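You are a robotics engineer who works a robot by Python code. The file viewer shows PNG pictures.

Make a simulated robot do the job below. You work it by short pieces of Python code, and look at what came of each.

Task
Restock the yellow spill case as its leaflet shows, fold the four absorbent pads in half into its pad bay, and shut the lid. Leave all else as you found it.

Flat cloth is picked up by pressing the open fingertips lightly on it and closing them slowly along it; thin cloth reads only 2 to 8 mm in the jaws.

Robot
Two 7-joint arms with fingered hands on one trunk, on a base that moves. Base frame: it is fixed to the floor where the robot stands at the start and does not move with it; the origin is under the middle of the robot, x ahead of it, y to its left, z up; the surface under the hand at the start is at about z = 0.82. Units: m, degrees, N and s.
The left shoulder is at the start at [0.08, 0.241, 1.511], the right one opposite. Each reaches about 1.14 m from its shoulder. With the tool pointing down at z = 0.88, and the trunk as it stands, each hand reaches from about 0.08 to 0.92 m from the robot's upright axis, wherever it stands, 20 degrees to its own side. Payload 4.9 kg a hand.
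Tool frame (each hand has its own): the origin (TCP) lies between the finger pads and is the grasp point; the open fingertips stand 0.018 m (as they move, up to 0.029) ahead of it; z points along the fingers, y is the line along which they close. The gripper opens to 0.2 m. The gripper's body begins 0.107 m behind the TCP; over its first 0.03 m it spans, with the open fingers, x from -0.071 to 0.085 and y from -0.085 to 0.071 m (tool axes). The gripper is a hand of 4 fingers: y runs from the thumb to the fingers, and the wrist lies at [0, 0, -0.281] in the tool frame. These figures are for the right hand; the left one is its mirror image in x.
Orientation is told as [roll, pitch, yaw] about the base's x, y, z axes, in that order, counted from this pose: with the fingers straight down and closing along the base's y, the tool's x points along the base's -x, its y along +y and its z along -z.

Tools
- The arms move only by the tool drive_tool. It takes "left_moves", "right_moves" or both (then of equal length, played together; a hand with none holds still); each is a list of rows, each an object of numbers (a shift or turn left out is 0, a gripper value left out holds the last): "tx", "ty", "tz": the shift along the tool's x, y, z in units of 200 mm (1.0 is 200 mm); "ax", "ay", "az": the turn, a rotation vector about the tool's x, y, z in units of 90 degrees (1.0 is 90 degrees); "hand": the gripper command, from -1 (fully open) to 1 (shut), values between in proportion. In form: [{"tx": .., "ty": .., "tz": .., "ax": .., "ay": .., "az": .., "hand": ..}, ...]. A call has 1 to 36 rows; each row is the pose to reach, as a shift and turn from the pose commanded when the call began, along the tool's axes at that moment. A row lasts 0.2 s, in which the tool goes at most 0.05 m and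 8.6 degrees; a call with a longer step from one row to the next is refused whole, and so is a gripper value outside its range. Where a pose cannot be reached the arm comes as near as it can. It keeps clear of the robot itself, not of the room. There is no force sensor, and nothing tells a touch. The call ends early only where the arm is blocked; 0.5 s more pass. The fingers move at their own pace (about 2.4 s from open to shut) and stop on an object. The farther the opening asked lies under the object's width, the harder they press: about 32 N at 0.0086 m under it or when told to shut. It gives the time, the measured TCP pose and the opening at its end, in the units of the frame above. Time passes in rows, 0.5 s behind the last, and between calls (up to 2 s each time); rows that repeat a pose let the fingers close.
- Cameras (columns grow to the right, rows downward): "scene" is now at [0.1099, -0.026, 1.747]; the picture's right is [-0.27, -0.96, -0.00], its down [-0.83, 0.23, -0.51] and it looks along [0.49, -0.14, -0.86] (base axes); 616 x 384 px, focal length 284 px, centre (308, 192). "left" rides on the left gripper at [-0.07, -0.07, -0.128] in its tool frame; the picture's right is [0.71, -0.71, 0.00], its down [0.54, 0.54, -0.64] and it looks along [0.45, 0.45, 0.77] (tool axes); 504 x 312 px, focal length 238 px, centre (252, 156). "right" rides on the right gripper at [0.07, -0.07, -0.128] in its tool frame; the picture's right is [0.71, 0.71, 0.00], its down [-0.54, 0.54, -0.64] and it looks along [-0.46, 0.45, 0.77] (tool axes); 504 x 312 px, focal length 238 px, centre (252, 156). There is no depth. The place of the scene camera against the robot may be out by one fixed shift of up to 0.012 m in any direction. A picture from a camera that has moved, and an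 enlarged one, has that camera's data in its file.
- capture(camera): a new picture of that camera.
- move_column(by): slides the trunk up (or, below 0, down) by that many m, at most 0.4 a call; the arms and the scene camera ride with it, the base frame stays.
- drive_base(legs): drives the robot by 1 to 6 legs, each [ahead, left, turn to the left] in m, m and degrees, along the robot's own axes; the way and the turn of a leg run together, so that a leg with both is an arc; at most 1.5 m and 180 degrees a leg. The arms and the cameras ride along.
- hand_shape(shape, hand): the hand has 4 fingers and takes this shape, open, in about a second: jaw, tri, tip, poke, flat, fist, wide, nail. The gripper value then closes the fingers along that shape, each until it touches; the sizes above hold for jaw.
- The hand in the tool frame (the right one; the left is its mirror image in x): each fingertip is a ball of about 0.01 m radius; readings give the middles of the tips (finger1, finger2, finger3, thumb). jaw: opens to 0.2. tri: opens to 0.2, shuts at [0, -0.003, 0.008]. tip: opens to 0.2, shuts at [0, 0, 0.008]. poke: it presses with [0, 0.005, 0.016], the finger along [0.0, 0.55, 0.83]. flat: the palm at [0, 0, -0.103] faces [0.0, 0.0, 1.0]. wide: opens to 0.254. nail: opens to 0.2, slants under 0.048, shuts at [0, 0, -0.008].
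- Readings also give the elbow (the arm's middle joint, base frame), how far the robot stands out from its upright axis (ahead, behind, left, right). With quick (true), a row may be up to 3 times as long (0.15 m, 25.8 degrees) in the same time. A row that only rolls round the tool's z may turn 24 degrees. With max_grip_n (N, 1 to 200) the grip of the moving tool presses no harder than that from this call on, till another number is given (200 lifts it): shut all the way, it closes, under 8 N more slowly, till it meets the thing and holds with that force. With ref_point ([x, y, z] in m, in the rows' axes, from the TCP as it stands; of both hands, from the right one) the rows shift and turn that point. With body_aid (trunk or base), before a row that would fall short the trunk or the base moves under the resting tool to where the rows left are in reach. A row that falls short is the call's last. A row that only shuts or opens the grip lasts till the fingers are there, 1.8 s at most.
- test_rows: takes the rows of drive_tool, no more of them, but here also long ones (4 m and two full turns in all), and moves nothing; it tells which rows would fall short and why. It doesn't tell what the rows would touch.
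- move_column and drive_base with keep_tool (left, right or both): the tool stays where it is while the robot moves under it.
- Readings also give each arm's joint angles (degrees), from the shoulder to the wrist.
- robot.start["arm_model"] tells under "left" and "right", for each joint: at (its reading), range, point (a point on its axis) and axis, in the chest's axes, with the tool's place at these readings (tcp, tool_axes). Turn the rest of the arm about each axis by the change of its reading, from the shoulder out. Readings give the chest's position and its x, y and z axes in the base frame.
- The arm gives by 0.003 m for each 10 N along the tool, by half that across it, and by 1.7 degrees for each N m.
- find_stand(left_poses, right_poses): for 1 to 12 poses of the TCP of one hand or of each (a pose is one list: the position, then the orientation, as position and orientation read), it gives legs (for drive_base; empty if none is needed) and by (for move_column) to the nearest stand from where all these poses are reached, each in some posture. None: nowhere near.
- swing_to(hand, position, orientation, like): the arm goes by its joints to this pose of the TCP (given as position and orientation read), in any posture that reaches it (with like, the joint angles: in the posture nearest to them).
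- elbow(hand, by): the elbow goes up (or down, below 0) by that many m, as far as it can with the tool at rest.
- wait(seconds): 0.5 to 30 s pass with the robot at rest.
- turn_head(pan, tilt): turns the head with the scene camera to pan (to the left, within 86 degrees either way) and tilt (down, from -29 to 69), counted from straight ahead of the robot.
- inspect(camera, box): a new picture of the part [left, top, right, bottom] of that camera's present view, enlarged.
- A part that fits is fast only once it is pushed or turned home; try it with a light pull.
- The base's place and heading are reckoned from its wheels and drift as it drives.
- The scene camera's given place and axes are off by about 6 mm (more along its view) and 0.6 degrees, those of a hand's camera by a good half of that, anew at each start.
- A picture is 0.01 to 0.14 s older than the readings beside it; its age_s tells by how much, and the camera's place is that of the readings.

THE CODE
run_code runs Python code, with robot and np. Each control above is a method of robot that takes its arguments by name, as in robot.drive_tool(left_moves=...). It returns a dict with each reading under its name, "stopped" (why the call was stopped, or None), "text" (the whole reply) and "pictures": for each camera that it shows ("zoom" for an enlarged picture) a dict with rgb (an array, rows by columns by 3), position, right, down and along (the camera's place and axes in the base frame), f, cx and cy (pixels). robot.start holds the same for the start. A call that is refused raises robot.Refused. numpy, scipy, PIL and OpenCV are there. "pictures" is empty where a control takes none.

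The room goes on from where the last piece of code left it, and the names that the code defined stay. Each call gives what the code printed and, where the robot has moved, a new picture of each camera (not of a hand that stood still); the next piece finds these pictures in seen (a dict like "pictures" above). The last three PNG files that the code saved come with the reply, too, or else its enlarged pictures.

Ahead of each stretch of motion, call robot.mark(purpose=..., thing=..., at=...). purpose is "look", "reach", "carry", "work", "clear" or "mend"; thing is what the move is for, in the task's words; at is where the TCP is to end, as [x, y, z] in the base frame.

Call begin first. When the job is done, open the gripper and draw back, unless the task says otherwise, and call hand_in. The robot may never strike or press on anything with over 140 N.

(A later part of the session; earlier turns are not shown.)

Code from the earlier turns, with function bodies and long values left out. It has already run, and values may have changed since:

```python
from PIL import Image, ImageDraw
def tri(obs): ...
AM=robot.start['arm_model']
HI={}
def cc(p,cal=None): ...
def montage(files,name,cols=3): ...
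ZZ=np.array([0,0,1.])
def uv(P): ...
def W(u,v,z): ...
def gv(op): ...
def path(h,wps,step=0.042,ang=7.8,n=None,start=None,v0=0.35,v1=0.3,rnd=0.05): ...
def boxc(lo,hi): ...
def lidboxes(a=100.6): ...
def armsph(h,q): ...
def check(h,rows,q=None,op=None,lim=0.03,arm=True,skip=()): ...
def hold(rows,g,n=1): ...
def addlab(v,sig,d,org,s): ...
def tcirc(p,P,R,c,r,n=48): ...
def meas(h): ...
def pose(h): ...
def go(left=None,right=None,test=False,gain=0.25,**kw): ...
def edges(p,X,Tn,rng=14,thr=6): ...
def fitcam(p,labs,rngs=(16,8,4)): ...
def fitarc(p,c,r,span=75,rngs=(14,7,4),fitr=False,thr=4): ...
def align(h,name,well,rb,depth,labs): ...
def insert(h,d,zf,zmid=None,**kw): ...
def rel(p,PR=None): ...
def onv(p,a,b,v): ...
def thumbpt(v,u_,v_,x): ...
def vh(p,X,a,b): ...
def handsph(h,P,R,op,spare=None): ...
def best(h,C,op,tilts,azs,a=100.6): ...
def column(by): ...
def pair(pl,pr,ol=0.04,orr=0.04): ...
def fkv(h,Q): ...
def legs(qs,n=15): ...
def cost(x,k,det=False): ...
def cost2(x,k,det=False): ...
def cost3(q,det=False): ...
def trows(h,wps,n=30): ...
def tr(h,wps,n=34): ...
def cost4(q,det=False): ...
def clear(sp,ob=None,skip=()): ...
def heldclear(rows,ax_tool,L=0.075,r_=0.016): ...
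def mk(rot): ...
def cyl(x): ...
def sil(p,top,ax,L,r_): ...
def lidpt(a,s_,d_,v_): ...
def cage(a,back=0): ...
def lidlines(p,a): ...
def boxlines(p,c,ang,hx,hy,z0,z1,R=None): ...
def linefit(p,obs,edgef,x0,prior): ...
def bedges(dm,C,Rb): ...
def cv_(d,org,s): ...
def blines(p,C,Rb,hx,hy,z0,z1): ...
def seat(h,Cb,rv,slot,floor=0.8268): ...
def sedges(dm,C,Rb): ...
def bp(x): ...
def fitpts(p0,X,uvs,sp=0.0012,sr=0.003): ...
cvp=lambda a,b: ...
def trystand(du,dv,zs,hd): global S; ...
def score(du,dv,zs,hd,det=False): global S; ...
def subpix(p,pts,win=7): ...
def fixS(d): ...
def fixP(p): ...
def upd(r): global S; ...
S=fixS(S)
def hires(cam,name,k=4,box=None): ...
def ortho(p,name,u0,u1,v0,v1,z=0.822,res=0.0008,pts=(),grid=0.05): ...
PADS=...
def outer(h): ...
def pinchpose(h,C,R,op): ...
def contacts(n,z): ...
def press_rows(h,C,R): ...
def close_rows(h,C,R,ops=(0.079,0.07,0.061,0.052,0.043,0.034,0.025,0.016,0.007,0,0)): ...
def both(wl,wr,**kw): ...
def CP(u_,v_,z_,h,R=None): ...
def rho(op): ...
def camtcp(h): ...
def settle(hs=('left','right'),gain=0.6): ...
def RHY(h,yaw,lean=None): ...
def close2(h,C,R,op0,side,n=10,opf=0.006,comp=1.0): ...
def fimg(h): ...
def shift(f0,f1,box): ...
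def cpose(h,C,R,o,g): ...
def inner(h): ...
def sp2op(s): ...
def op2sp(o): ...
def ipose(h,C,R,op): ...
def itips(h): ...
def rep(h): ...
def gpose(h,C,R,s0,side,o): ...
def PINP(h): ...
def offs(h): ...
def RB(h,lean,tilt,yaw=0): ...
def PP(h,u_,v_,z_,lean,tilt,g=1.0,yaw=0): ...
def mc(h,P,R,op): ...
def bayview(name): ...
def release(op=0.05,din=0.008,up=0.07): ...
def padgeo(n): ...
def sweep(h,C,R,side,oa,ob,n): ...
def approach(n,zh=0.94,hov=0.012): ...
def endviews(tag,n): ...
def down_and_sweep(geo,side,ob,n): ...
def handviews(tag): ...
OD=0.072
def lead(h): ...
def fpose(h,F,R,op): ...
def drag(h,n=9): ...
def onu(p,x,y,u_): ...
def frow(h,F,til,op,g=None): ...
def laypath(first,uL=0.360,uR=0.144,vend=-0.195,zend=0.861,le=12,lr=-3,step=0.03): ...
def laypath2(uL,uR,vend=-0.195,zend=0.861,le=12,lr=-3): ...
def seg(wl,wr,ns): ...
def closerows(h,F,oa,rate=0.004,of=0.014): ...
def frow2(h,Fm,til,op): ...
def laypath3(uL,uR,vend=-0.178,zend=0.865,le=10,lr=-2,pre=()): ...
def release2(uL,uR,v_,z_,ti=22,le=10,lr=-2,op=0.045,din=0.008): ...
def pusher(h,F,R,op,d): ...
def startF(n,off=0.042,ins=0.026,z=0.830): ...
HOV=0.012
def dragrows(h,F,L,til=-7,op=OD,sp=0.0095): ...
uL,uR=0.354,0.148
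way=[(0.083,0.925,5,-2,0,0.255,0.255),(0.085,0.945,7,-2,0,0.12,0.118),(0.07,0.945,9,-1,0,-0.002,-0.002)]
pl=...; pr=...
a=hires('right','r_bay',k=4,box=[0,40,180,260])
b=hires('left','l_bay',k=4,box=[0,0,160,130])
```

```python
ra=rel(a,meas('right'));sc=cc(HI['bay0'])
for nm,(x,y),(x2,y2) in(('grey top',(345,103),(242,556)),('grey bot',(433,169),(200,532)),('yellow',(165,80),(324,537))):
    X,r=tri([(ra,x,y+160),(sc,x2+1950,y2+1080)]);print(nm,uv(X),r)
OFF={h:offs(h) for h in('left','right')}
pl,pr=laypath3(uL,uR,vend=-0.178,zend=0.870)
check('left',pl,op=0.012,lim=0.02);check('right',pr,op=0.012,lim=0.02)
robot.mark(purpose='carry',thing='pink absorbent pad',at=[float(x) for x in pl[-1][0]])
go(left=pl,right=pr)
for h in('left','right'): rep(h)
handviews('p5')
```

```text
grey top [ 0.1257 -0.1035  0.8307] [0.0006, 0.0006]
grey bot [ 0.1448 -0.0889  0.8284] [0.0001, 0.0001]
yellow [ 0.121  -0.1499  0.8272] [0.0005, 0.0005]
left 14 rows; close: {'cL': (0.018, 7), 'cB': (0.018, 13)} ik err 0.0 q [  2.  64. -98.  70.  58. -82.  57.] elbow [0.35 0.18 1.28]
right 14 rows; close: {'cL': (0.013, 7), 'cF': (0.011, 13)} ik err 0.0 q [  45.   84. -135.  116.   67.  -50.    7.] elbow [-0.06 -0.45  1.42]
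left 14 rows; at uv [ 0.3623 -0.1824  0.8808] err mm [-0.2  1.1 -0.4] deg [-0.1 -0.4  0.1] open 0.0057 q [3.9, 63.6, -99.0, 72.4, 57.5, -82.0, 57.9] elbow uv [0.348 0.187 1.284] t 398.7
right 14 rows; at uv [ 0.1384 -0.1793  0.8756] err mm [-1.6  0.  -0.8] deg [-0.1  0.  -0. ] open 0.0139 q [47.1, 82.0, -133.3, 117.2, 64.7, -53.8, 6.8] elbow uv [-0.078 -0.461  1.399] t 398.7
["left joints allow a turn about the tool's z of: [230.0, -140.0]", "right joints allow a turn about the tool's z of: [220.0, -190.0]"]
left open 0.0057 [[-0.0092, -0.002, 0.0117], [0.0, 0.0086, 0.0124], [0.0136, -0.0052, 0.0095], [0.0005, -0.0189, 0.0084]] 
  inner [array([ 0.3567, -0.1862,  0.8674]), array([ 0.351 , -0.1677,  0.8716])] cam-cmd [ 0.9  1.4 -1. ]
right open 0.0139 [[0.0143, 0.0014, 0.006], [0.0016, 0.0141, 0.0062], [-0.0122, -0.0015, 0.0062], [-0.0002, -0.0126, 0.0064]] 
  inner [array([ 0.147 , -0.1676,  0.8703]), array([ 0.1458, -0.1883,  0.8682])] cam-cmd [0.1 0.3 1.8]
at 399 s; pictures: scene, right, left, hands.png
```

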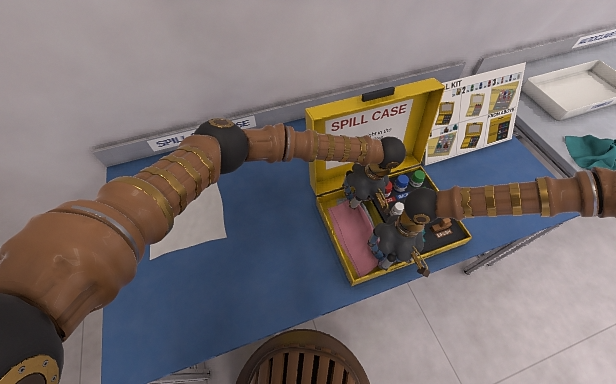

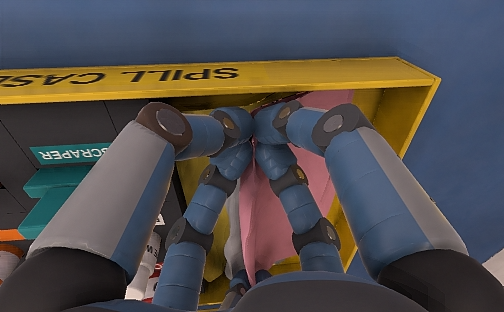

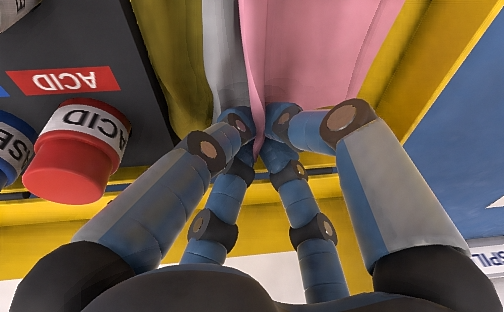

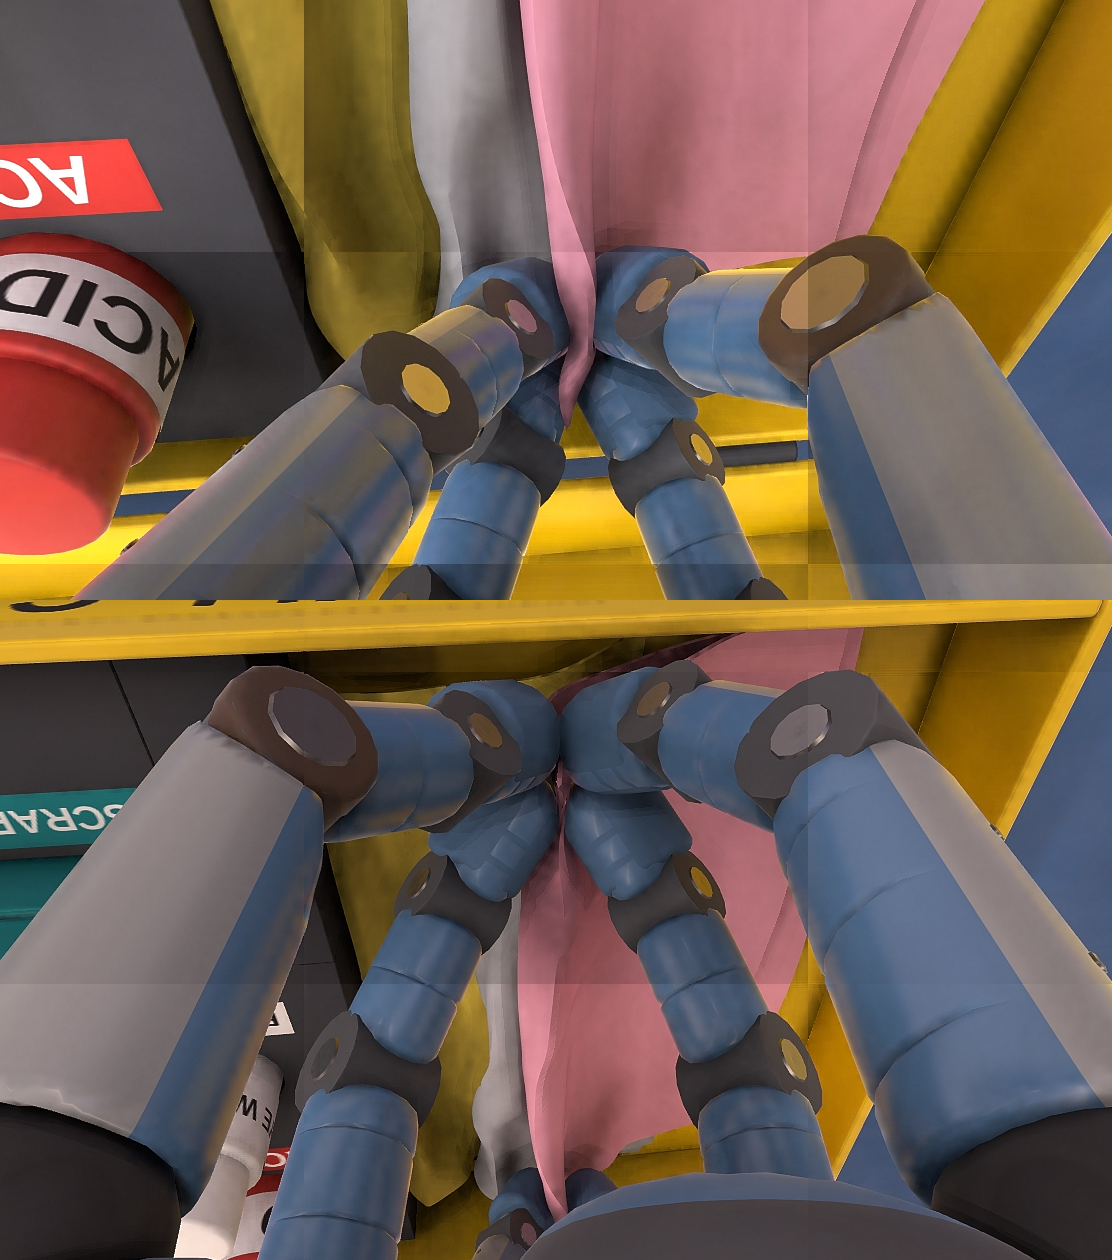

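```python
s=hires('scene','bay1',k=6,box=[325,180,425,290]);Image.fromarray(s['rgb'][1080:1740,1950:2550]).save('bay.png')
ortho(cc(s),'or',0.08,0.42,-0.28,-0.03,z=0.835,res=0.0004,grid=0.02)
rl,rr=release2(uL,uR,-0.184,0.867)
check('left',rl,lim=0.02);check('right',rr,lim=0.02);pair(rl,rr,0.045,0.045)
print(len(rl),len(rr))
```

```text
left 12 rows; close: {'lid_B': (0.009, 4), 'cB': (0.005, 4), 'foam': (0.012, 4), 'acidC': (0.016, 6), 'eyeB': (0.013, 6), 'eyeC': (0.013, 7)} ik err 0.0 q [  4.  67. -95.  75.  63. -89.  56.] elbow [0.36 0.18 1.31]
right 12 rows; close: {'cF': (-0.003, 4), 'foam': (0.015, 4)} ik err 0.0 q [  51.   87. -128.  123.   72.  -56.    3.] elbow [-0.1  -0.47  1.44]
arms apart (0.014, 6)
12 12
at 399 s; pictures: bay.png, or.png
```

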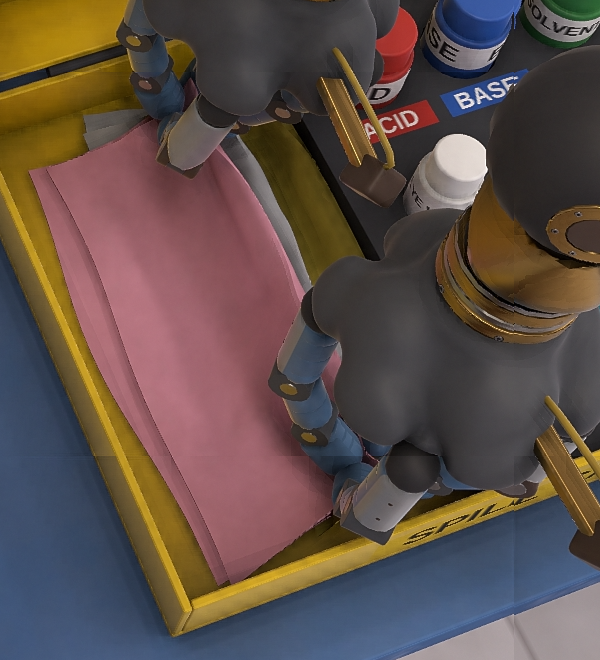

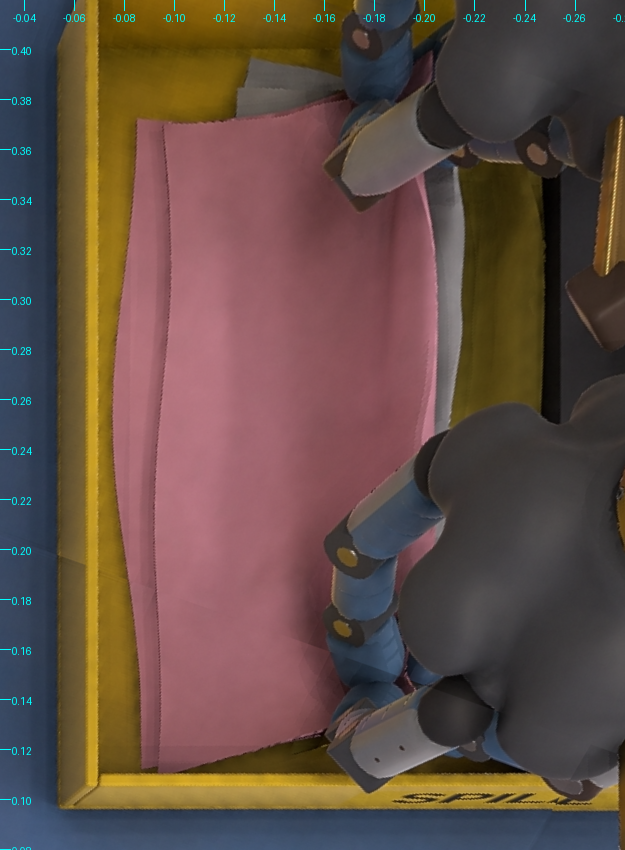

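```python
rl,rr=release2(0.354,0.152,-0.184,0.868)
check('left',rl,lim=0.012);check('right',rr,lim=0.012);pair(rl,rr,0.045,0.045)
robot.mark(purpose='clear',thing='pink absorbent pad',at=[float(x) for x in rl[-1][0]])
go(left=rl,right=rr,max_grip_n=20)
s=hires('scene','bay2',k=6,box=[325,180,425,290]);Image.fromarray(s['rgb'][1080:1740,1950:2550]).save('bay.png')
handviews('p6')
```

```text
left 12 rows; close: {'lid_B': (0.01, 4), 'cB': (0.006, 4)} ik err 0.0 q [  4.  67. -95.  75.  63. -89.  56.] elbow [0.36 0.18 1.31]
right 12 rows; close: {'cF': (0.001, 4)} ik err 0.0 q [  51.   87. -127.  122.   72.  -56.    3.] elbow [-0.09 -0.47  1.44]
arms apart (0.011, 6)
left 12 rows; at uv [ 0.3627 -0.1803  0.951 ] err mm [ 0.1  2.1 -1.2] deg [0.1 0.2 0.3] open 0.0452 q [4.9, 67.6, -95.3, 76.3, 62.9, -89.5, 57.0] elbow uv [0.363 0.189 1.317] t 402.3
right 12 rows; at uv [ 0.1436 -0.175   0.9491] err mm [-0.4  2.1  0.4] deg [ 0.1 -0.   0. ] open 0.0455 q [47.8, 90.0, -129.6, 123.3, 72.7, -52.4, 5.9] elbow uv [-0.079 -0.469  1.464] t 402.3
["left joints allow a turn about the tool's z of: [230.0, -150.0]", "right joints allow a turn about the tool's z of: [200.0, -180.0]"]
at 402 s; pictures: scene, right, left, bay.png, hands.png
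```

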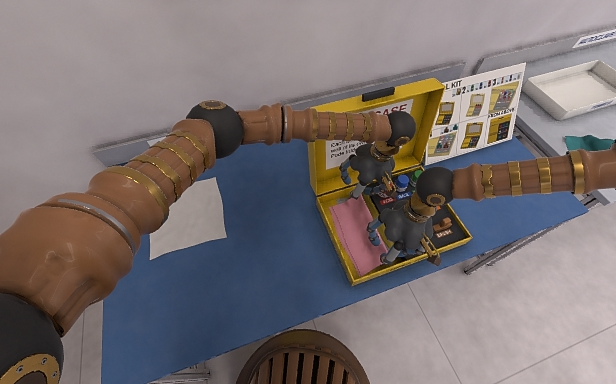

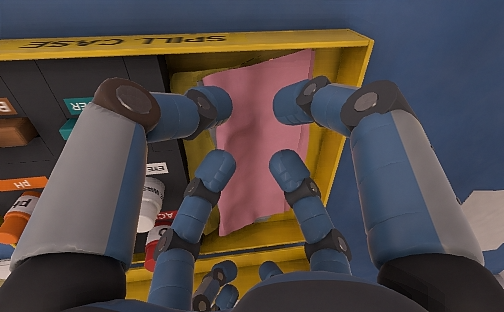

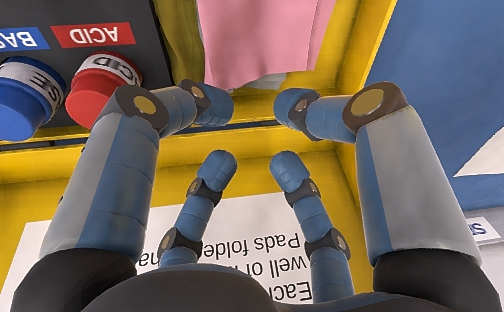

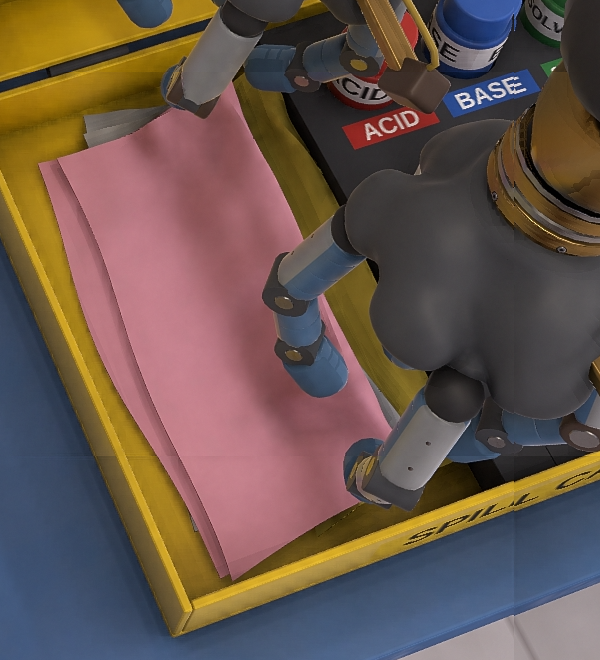

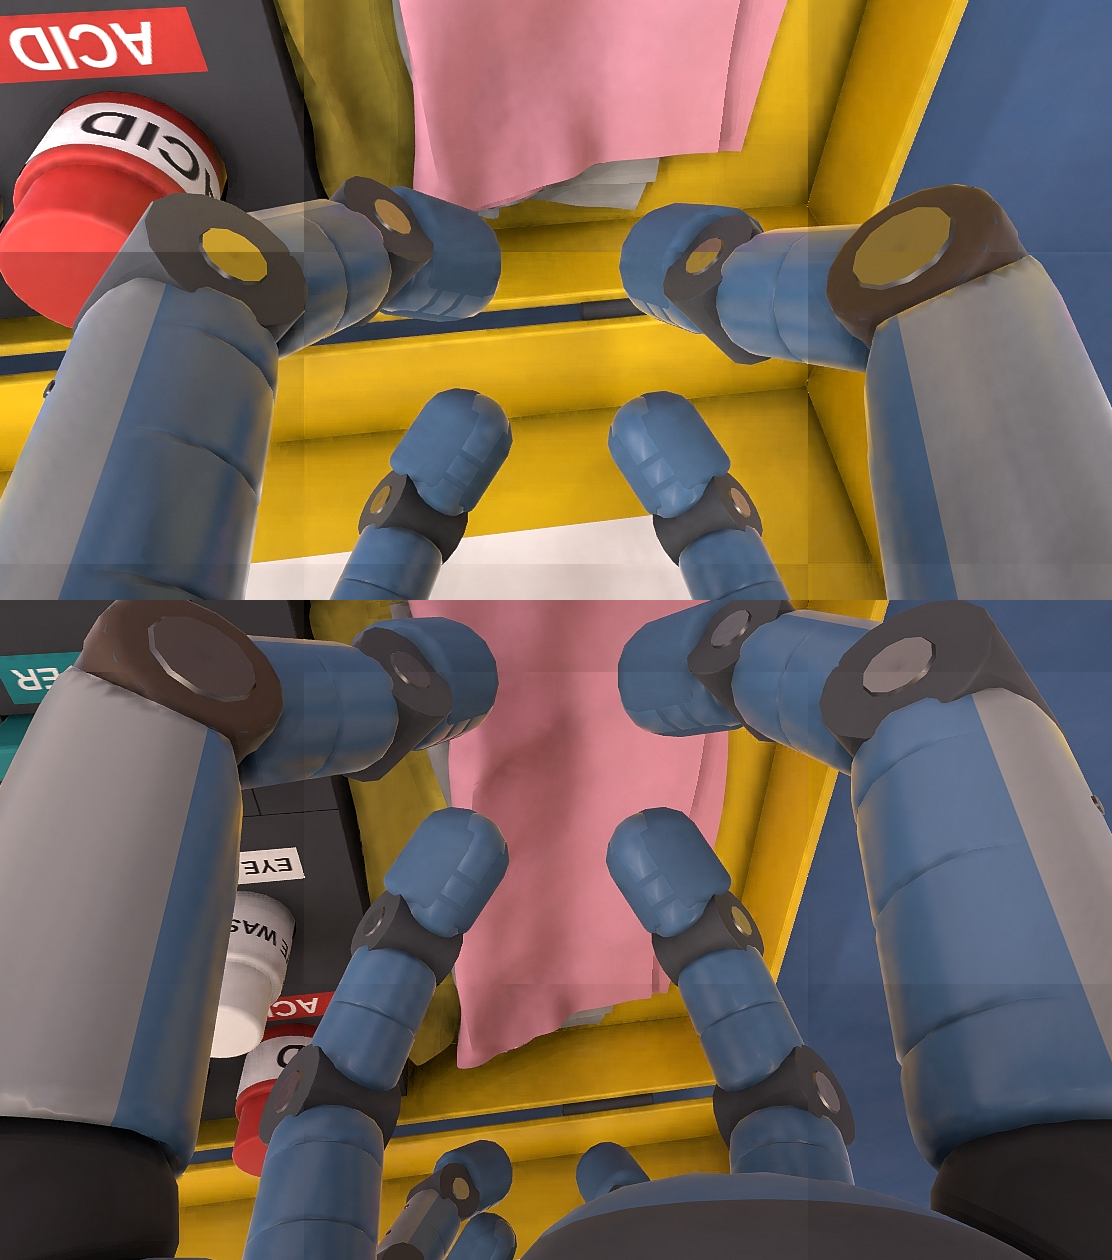

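```python
geo,side=padgeo('white')
F0=startF('white');print({h:uv(F0[h]) for h in F0})
Pl,Rl,g=frow('left',F0['left']+ZZ*HOV,-7,OD);Pr,Rr,_=frow('right',F0['right']+ZZ*HOV,-7,OD)
print(uv(Pl),uv(Pr))
wl=[(W(0.342,-0.07,0.952),None,gv(0.045)),(W(0.352,0.08,0.945),Rl,gv(0.05)),(W(0.61,0.365,0.89),Rl,g),(Pl+ZZ*0.012,Rl,g),(Pl,Rl,g)]
wr=[(W(0.125,-0.075,0.952),None,gv(0.045)),(W(0.127,0.06,0.94),Rr,gv(0.05)),(W(0.345,0.36,0.888),Rr,g),(Pr+ZZ*0.012,Rr,g),(Pr,Rr,g)]
pl,pr=both(wl,wr,step=0.044,rnd=0.05)
check('left',pl,lim=0.04);check('right',pr,lim=0.04);pair(pl,pr,0.06,0.06)
go(left=pl,right=pr,test=True)
s=hires('scene','wh',k=6,box=[140,170,240,270]);ortho(cc(s),'or',0.36,0.70,0.24,0.56,res=0.0004,grid=0.02,pts=PADS['white'])
```

```text
{'right': array([0.4251, 0.4398, 0.83  ]), 'left': array([0.6331, 0.4343, 0.83  ])}
[0.664  0.4027 0.8556] [0.3925 0.4099 0.8551]
left 18 rows; close: {'lid_L': (0.027, 4), 'table': (0.012, 17)} ik err 0.0 q [  69.   70. -112.   73.   80.  -57.  -10.] elbow [0.34 0.63 1.33]
right 18 rows; close: {'table': (0.012, 17)} ik err 0.027 q [-60.  65. -84.  11.  76. -73.   2.] elbow [0.1  0.21 1.31]
arms apart (0.027, 0)
18 rows: right hand would fall short: row 18 (row 18: the arm is stretched; short by 0.009 m and 0.0 degrees; the last pose is in reach with the trunk moved by -0.05 m; with body_aid the robot looks for a place from which the rows are in reach)
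left fingertips at the last pose, as now bent (base frame): [[0.57, 0.475, 0.849], [0.615, 0.482, 0.852], [0.611, 0.526, 0.846], [0.564, 0.52, 0.843]]
right fingertips at the last pose, as now bent (base frame): [[0.294, 0.484, 0.846], [0.339, 0.49, 0.844], [0.345, 0.446, 0.85], [0.3, 0.44, 0.851]]
at 402 s; pictures: scene, or.png
```

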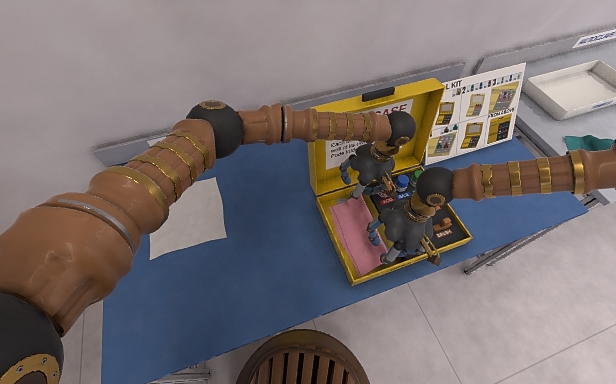

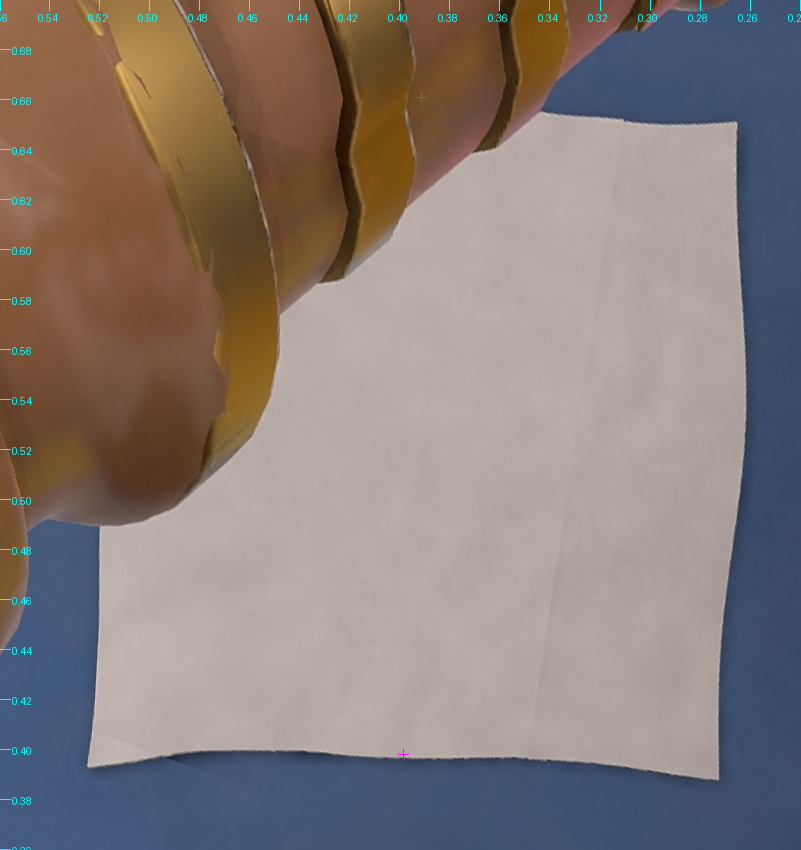

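```python
print(AM['left']['range'],AM['right']['range'])
S_=dict(S)
for dz in(-0.05,-0.07,-0.1):
    S=dict(S_);S['chest position']=list(np.array(S_['chest position'])+[0,0,dz])
    print('dz',dz)
    qs={}
    for h,rows in(('left',pl),('right',pr)):
        q=check(h,rows+[frow(h,F0[h],-7,OD)],lim=0.02)
        way=[(0.37,0.93,5,-2,0,0.255,0.255),(0.07,0.945,9,-1,0,0,0),(-0.178,0.872,10,-2,6,0,0),(-0.184,0.872,10,-2,22,0,0)]
        rr_=path(h,[PP(h,(uL+d) if h=='left' else uR+e,v_,z_,a if h=='left' else b,ti) for v_,z_,a,b,ti,d,e in way],start=rows[-1][:2],step=0.04)
        check(h,rr_,q=q,op=0.012,lim=0.0)
S=S_
```

```text
[[-107.0, 107.0], [-66.0, 124.0], [-147.0, 147.0], [2.0, 147.0], [-164.0, 164.0], [-115.0, 115.0], [-172.0, 172.0]] [[-107.0, 107.0], [-66.0, 124.0], [-147.0, 147.0], [2.0, 147.0], [-164.0, 164.0], [-115.0, 115.0], [-172.0, 172.0]]
dz -0.05
left 19 rows; close: {'table': (0.0, 18)} ik err 0.0 q [  72.   71. -108.   78.   78.  -62.   -9.] elbow [0.33 0.65 1.28]
left 22 rows; close: {} ik err 0.0 q [-11.  68. -96.  53.  67. -95.  48.] elbow [0.3  0.1  1.27]
right 19 rows; close: {'table': (0.0, 18)} ik err 0.0 q [-51.  70. -99.  29.  85. -75.  12.] elbow [0.15 0.16 1.28]
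right 22 rows; close: {} ik err 0.0 q [  56.   85. -129.  114.   91.  -48.  -21.] elbow [-0.14 -0.48  1.37]
dz -0.07
left 19 rows; close: {'table': (0.0, 18)} ik err 0.0 q [  73.   71. -106.   80.   77.  -64.   -8.] elbow [0.33 0.65 1.27]
left 22 rows; close: {} ik err 0.0 q [ -9.  69. -95.  56.  67. -97.  49.] elbow [0.31 0.1  1.26]
right 19 rows; close: {'table': (0.0, 18)} ik err 0.0 q [ -48.   72. -101.   34.   86.  -76.   14.] elbow [0.16 0.14 1.27]
right 22 rows; close: {} ik err 0.0 q [  57.   86. -128.  116.   92.  -49.  -21.] elbow [-0.14 -0.48  1.37]
dz -0.1
left 19 rows; close: {'table': (0.0, 18)} ik err 0.0 q [  74.   72. -103.   83.   77.  -68.   -7.] elbow [0.32 0.66 1.24]
left 22 rows; close: {} ik err 0.0 q [  -8.   71.  -95.   59.   68. -100.   50.] elbow [0.32 0.11 1.24]
right 19 rows; close: {'table': (0.0, 18)} ik err 0.0 q [ -46.   75. -103.   40.   88.  -77.   17.] elbow [0.18 0.13 1.26]
right 22 rows; close: {} ik err 0.0 q [  58.   88. -125.  118.   94.  -50.  -20.] elbow [-0.15 -0.48  1.35]
at 402 s; pictures: none, as the robot has not moved
```

```python
DZ=0.08
Pl,Rl,g=frow('left',F0['left']+ZZ*(0.014+DZ),-7,OD);Pr,Rr,_=frow('right',F0['right']+ZZ*(0.014+DZ),-7,OD)
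wl=[(W(0.342,-0.07,0.952),None,gv(0.045)),(W(0.352,0.08,0.95),Rl,gv(0.05)),(Pl,Rl,g)]
wr=[(W(0.125,-0.075,0.952),None,gv(0.045)),(W(0.127,0.06,0.948),Rr,gv(0.05)),(Pr,Rr,g)]
pl,pr=both(wl,wr,step=0.044,rnd=0.05)
check('left',pl,lim=0.04);check('right',pr,lim=0.04);pair(pl,pr,0.06,0.06)
r=go(left=pl,right=pr,test=True)
if 'every row is in reach' in r['text']:
    robot.mark(purpose='reach',thing='white absorbent pad',at=[float(x) for x in pl[-1][0]-DZ*ZZ])
    r=go(left=pl,right=pr,max_grip_n=20)
    if not r['stopped']:
        column(-DZ)
        for h in('left','right'): rep(h)
        endviews('w0','white')
```

```text
left 18 rows; close: {'lid_L': (0.027, 4)} ik err 0.0 q [  73.   76. -109.   82.   81.  -63.   -6.] elbow [0.33 0.66 1.37]
right 18 rows; close: {} ik err 0.0 q [-46.  72. -96.  39.  82. -79.  16.] elbow [0.17 0.13 1.35]
arms apart (0.027, 0)
18 rows: every row is in reach
left fingertips at the last pose, as now bent (base frame): [[0.57, 0.475, 0.931], [0.615, 0.482, 0.934], [0.611, 0.526, 0.928], [0.564, 0.52, 0.925]]
right fingertips at the last pose, as now bent (base frame): [[0.294, 0.484, 0.928], [0.339, 0.49, 0.926], [0.345, 0.446, 0.932], [0.3, 0.44, 0.933]]
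left 18 rows; at uv [0.6634 0.4027 0.9378] err mm [-0.6 -0.   0.2] deg [ 0.1  0.1 -0. ] open 0.0699 q [73.0, 76.2, -108.9, 83.2, 81.1, -62.9, -5.5] elbow uv [0.329 0.662 1.369] t 407.2
right 18 rows; at uv [0.3928 0.4083 0.9369] err mm [ 0.3 -1.6 -0.2] deg [-0.4 -0.3 -0.1] open 0.0709 q [-44.5, 72.1, -96.4, 41.8, 80.7, -79.8, 18.3] elbow uv [0.169 0.119 1.348] t 407.2
["left joints allow a turn about the tool's z of: [160.0, -180.0]", "right joints allow a turn about the tool's z of: [150.0, -180.0]"]
left after column: meas-cmd mm [0.9 1.1 0.8]
right after column: meas-cmd mm [-0.6  0.5 -0.4]
[-0.2076, 0.1786, 1.4093] 1.4902
left open 0.0699 [[-0.0462, -0.0003, 0.0076], [0.0002, 0.0464, 0.0081], [0.0445, 0.0004, 0.0082], [-0.0001, -0.0453, 0.008]] 
  inner [array([0.6314, 0.3713, 0.8532]), array([0.6339, 0.4351, 0.8449])] cam-cmd [ 0.   0.4 -1.1]
right open 0.0709 [[0.0457, 0.0002, 0.0082], [0.0, 0.0462, 0.0076], [-0.0457, 0.0003, 0.0081], [0.0004, -0.0451, 0.0084]] 
  inner [array([0.4253, 0.4402, 0.8438]), array([0.4232, 0.376 , 0.8517])] cam-cmd [-1.  -0.3  0.5]
at 409 s; pictures: scene, right, left, or.png
```

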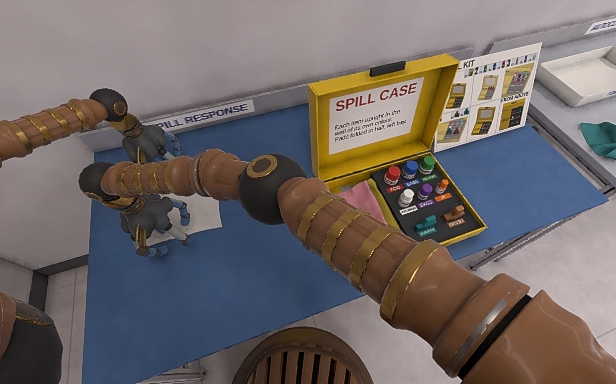

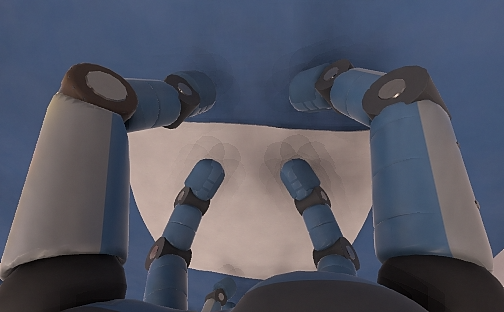

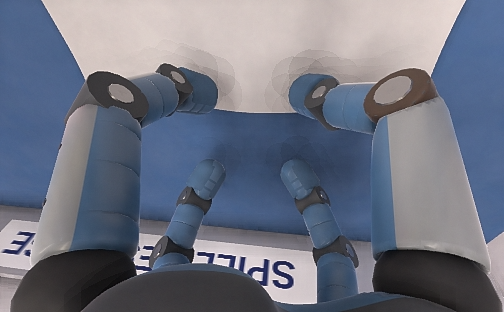

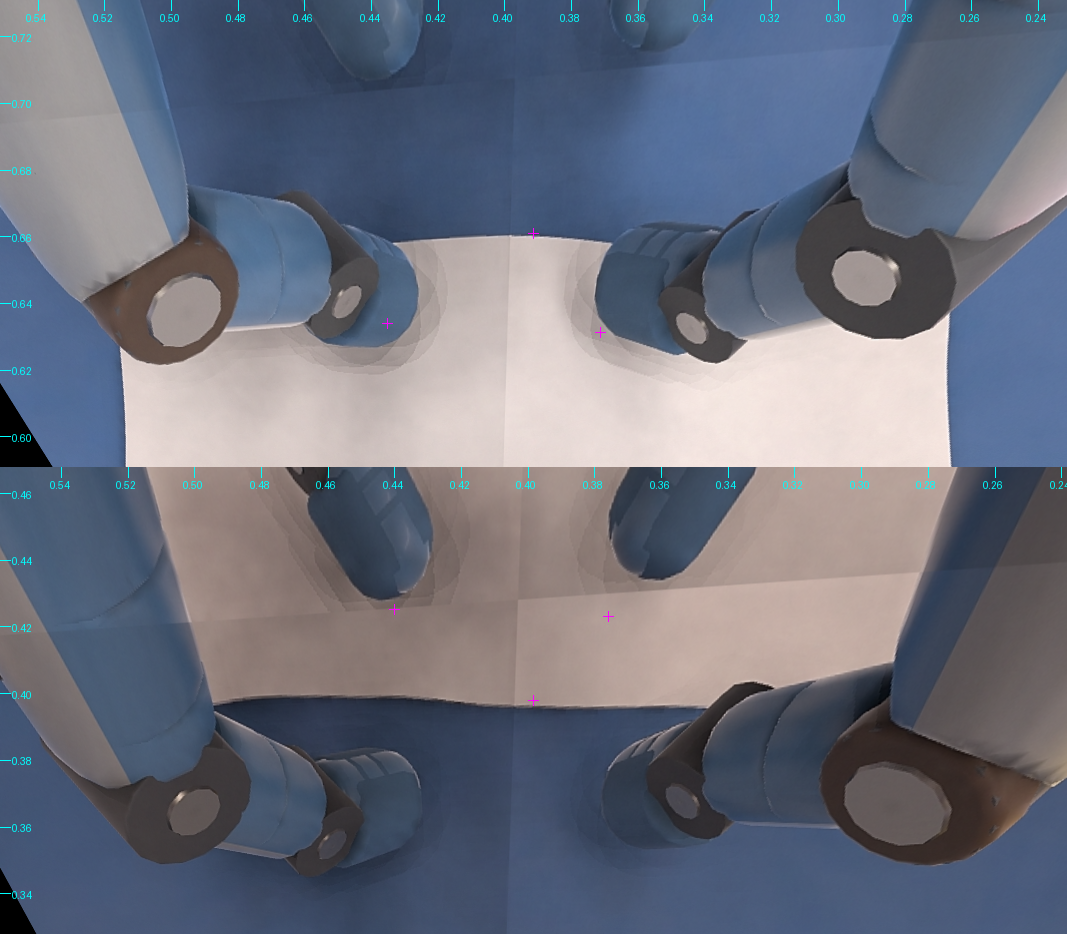

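```python
settle(gain=0.8)
L=0.055
F0={h:F0[h]-0.0003*ZZ for h in F0}
rows={h:[frow(h,F0[h]+ZZ*0.01,-7,OD)]*0+dragrows(h,F0[h],L) for h in F0}
F1={h:F0[h]+side*L for h in F0}
robot.mark(purpose='work',thing='white absorbent pad',at=[float(x) for x in rows['left'][-1][0]])
go(left=rows['left'],right=rows['right'],gain=0)
for h in('left','right'): rep(h)
handviews('w1')
```

```text
left cam-cmd [ 0.   0.4 -1.1] read-cmd [0.9 1.1 0.8]
right cam-cmd [-1.  -0.3  0.5] read-cmd [-0.6  0.5 -0.4]
left 11 rows; at uv [0.6617 0.3494 0.8448] err mm [-0.8  1.7  1.5] deg [ 0.5  0.3 -0.1] open 0.0717 q [67.9, 74.9, -109.1, 82.3, 79.3, -62.8, -0.6] elbow uv [0.353 0.633 1.281] t 411.4
right 11 rows; at uv [0.39   0.3571 0.845 ] err mm [-1.   2.2  2.2] deg [ 0.5 -0.3  0. ] open 0.0715 q [-35.0, 70.8, -98.0, 53.9, 77.4, -79.1, 21.5] elbow uv [0.191 0.048 1.257] t 411.4
["left joints allow a turn about the tool's z of: [170.0, -180.0]", "right joints allow a turn about the tool's z of: [150.0, -190.0]"]
left open 0.0717 [[-0.0462, -0.0003, 0.0076], [0.0002, 0.0464, 0.0081], [0.0445, 0.0004, 0.0082], [-0.0002, -0.0457, 0.0077]] 
  inner [array([0.6283, 0.317 , 0.8392]), array([0.6306, 0.3812, 0.8318])] cam-cmd [0.8 0.6 0.8]
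right open 0.0715 [[0.0457, 0.0002, 0.0082], [-0.0011, 0.0457, 0.0081], [-0.0457, 0.0003, 0.0081], [0.0004, -0.0451, 0.0084]] 
  inner [array([0.4236, 0.3865, 0.8323]), array([0.4213, 0.3233, 0.8396])] cam-cmd [-1.5  0.1  1.9]
at 411 s; pictures: scene, right, left, hands.png
```

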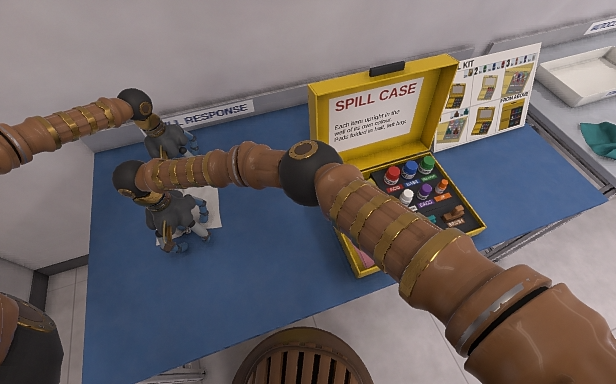

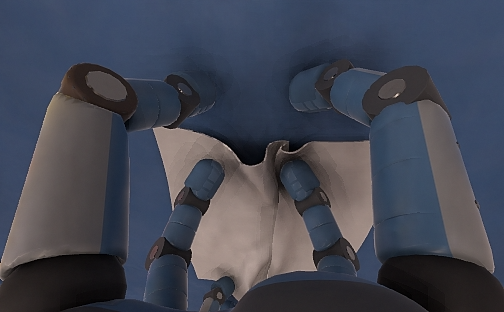

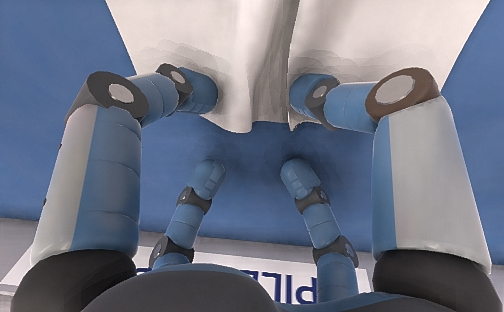

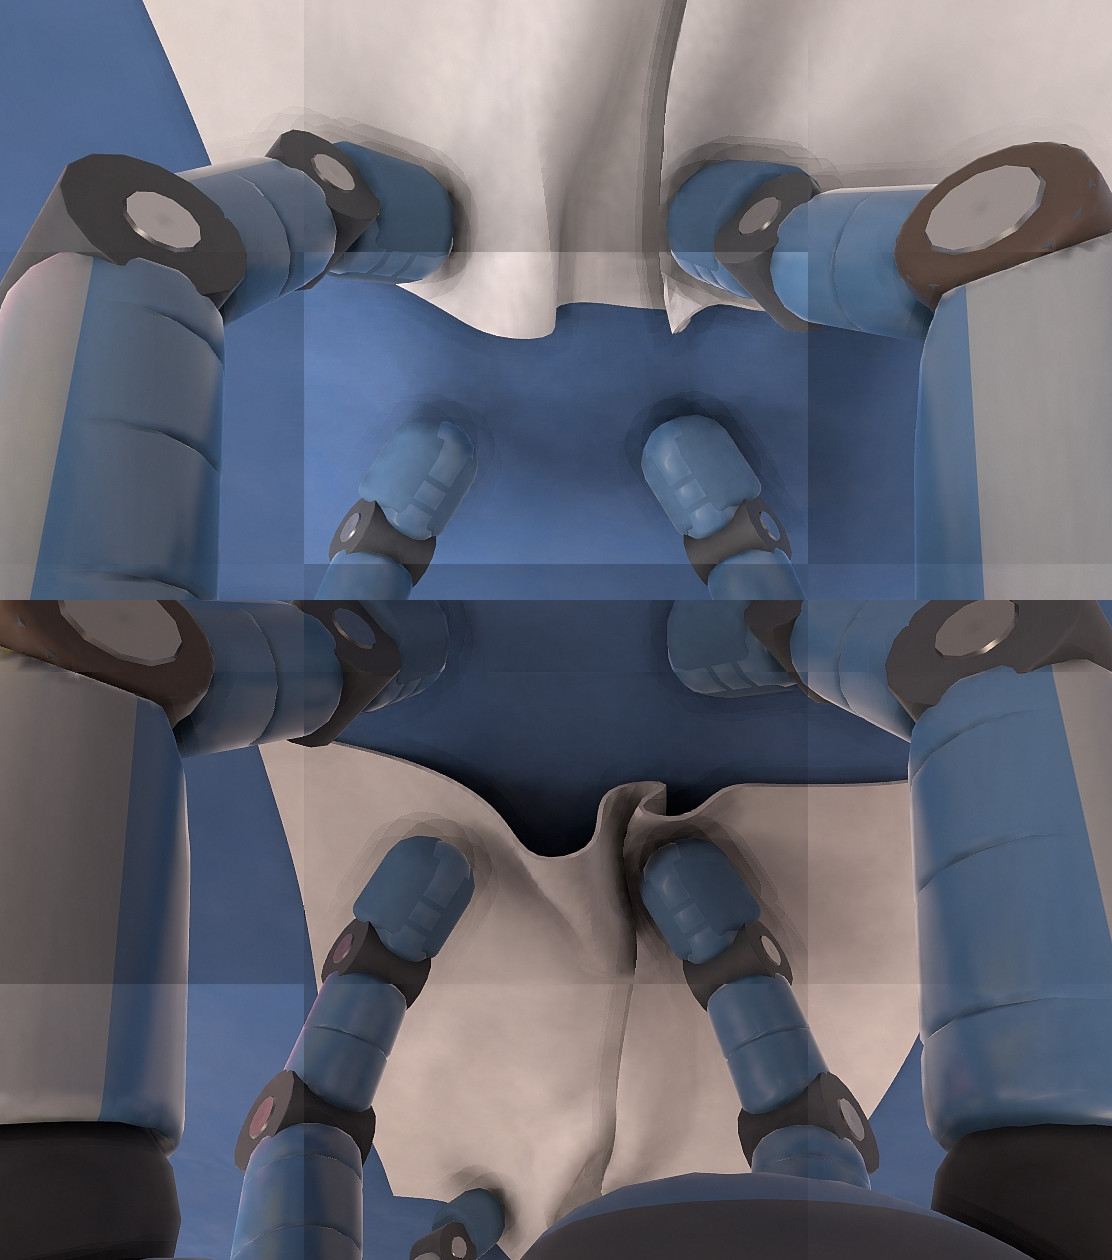

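```python
rows={}
OW=0.146
for h in F1:
    r=[frow(h,F1[h],-3,OD),frow(h,F1[h],0,OD),frow(h,F1[h],0.3,OD)]
    r+=[frow(h,F1[h],0.2,o) for o in np.linspace(OD,OW,8)[1:]]
    rows[h]=r
check('left',rows['left'],lim=0.02);check('right',rows['right'],lim=0.02);pair(rows['left'],rows['right'],OW,OW)
robot.mark(purpose='mend',thing='white absorbent pad',at=[float(x) for x in rows['left'][-1][0]])
go(left=rows['left'],right=rows['right'],gain=0)
for h in('left','right'): rep(h)
handviews('w2')
```

```text
left 10 rows; close: {'table': (-0.001, 2)} ik err 0.0 q [  58.   76. -109.   75.   77.  -66.    4.] elbow [0.39 0.58 1.28]
right 10 rows; close: {'table': (-0.001, 2)} ik err 0.0 q [-23.  69. -99.  70.  75. -75.  25.] elbow [ 0.2  -0.03  1.24]
arms apart (0.07, 0)
left 10 rows; at uv [0.688  0.3182 0.8414] err mm [ 0.1 -1.2  0.9] deg [-0.1  0.1 -0.2] open 0.1463 q [59.2, 75.9, -109.7, 75.9, 77.6, -65.9, 2.9] elbow uv [0.388 0.577 1.286] t 413.9
right 10 rows; at uv [0.3633 0.3275 0.8405] err mm [-0.9 -0.5  0.5] deg [-0.  -0.4  0.2] open 0.1437 q [-23.6, 69.6, -100.0, 69.9, 75.5, -74.5, 25.8] elbow uv [ 0.198 -0.032  1.25 ] t 413.9
["left joints allow a turn about the tool's z of: [170.0, -200.0]", "right joints allow a turn about the tool's z of: [150.0, -190.0]"]
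left open 0.1463 [[-0.0924, 0.0034, 0.0067], [-0.0003, 0.0814, 0.0073], [0.0804, 0.0001, 0.0095], [0.0003, -0.0895, 0.0072]] 
  inner [array([0.6235, 0.2524, 0.8314]), array([0.6274, 0.3836, 0.8311])] cam-cmd [1.  0.6 0.9]
right open 0.1437 [[0.081, 0.0, 0.0091], [-0.0004, 0.0788, 0.0079], [-0.0939, -0.0023, 0.0064], [-0.0003, -0.0825, 0.0083]] 
  inner [array([0.4202, 0.3817, 0.8307]), array([0.4262, 0.2581, 0.8315])] cam-cmd [-1.2 -2.4  2.2]
at 414 s; pictures: scene, right, left, hands.png
```

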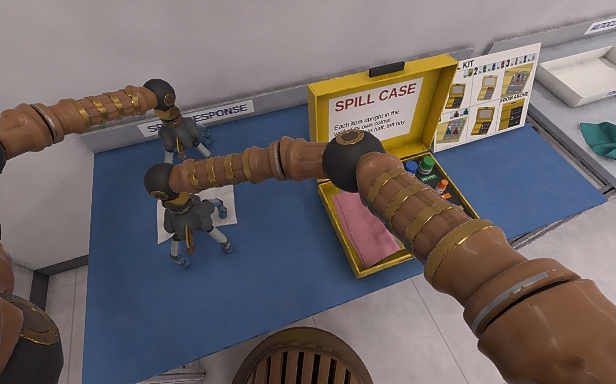

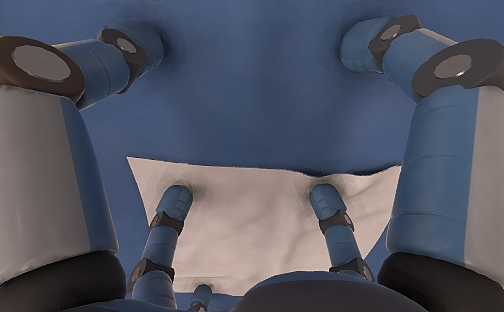

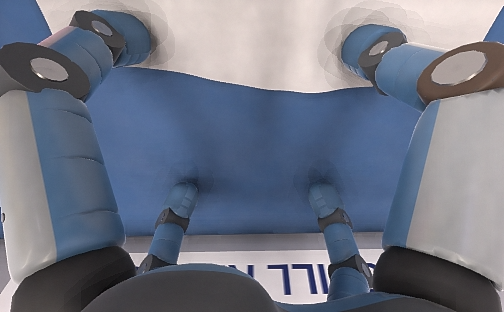

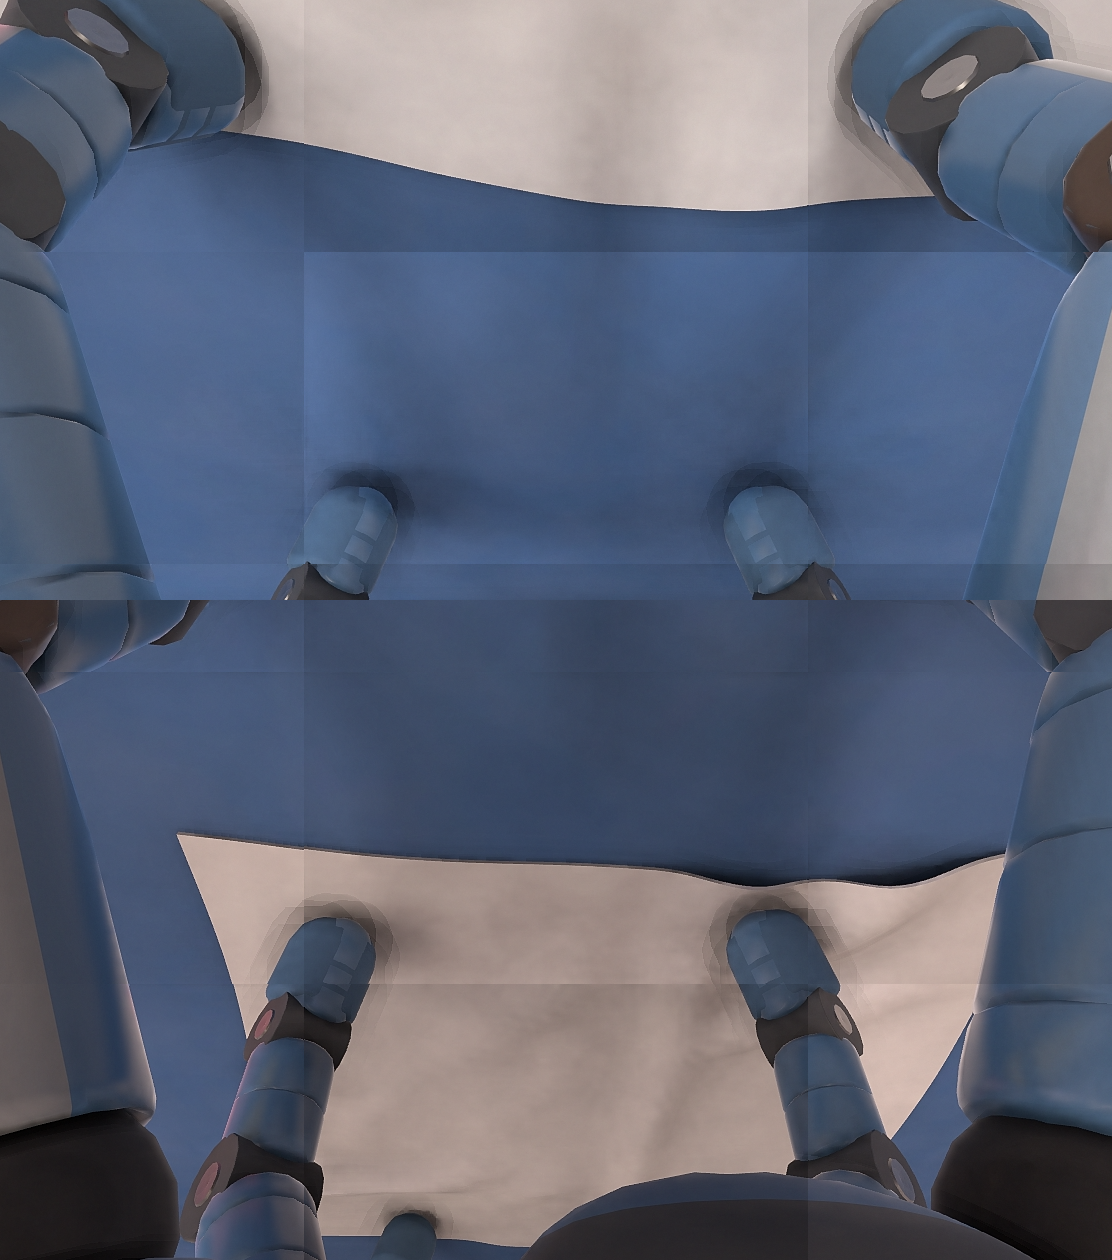

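```python
for h,e in(('left',(0.63,0.34)),('right',(0.42,0.345))):
    p=hires(h,h[0]+'_w2',k=2)
    ortho(rel(p,meas(h)),'o'+h,e[0]-0.08,e[0]+0.07,e[1]-0.17,e[1]+0.17,res=0.0003,grid=0.02,pts=[tuple(uv(t)[:2]) for t in itips(h)])
montage(['oleft','oright'],'or',cols=1)
s=hires('scene','wh2',k=6,box=[140,140,260,260]);ortho(cc(s),'os',0.34,0.72,0.16,0.52,res=0.0004,grid=0.02,pts=[tuple(uv(t)[:2]) for h in('left','right') for t in itips(h)])
```

```text
at 415 s; pictures: or.png, os.png
```

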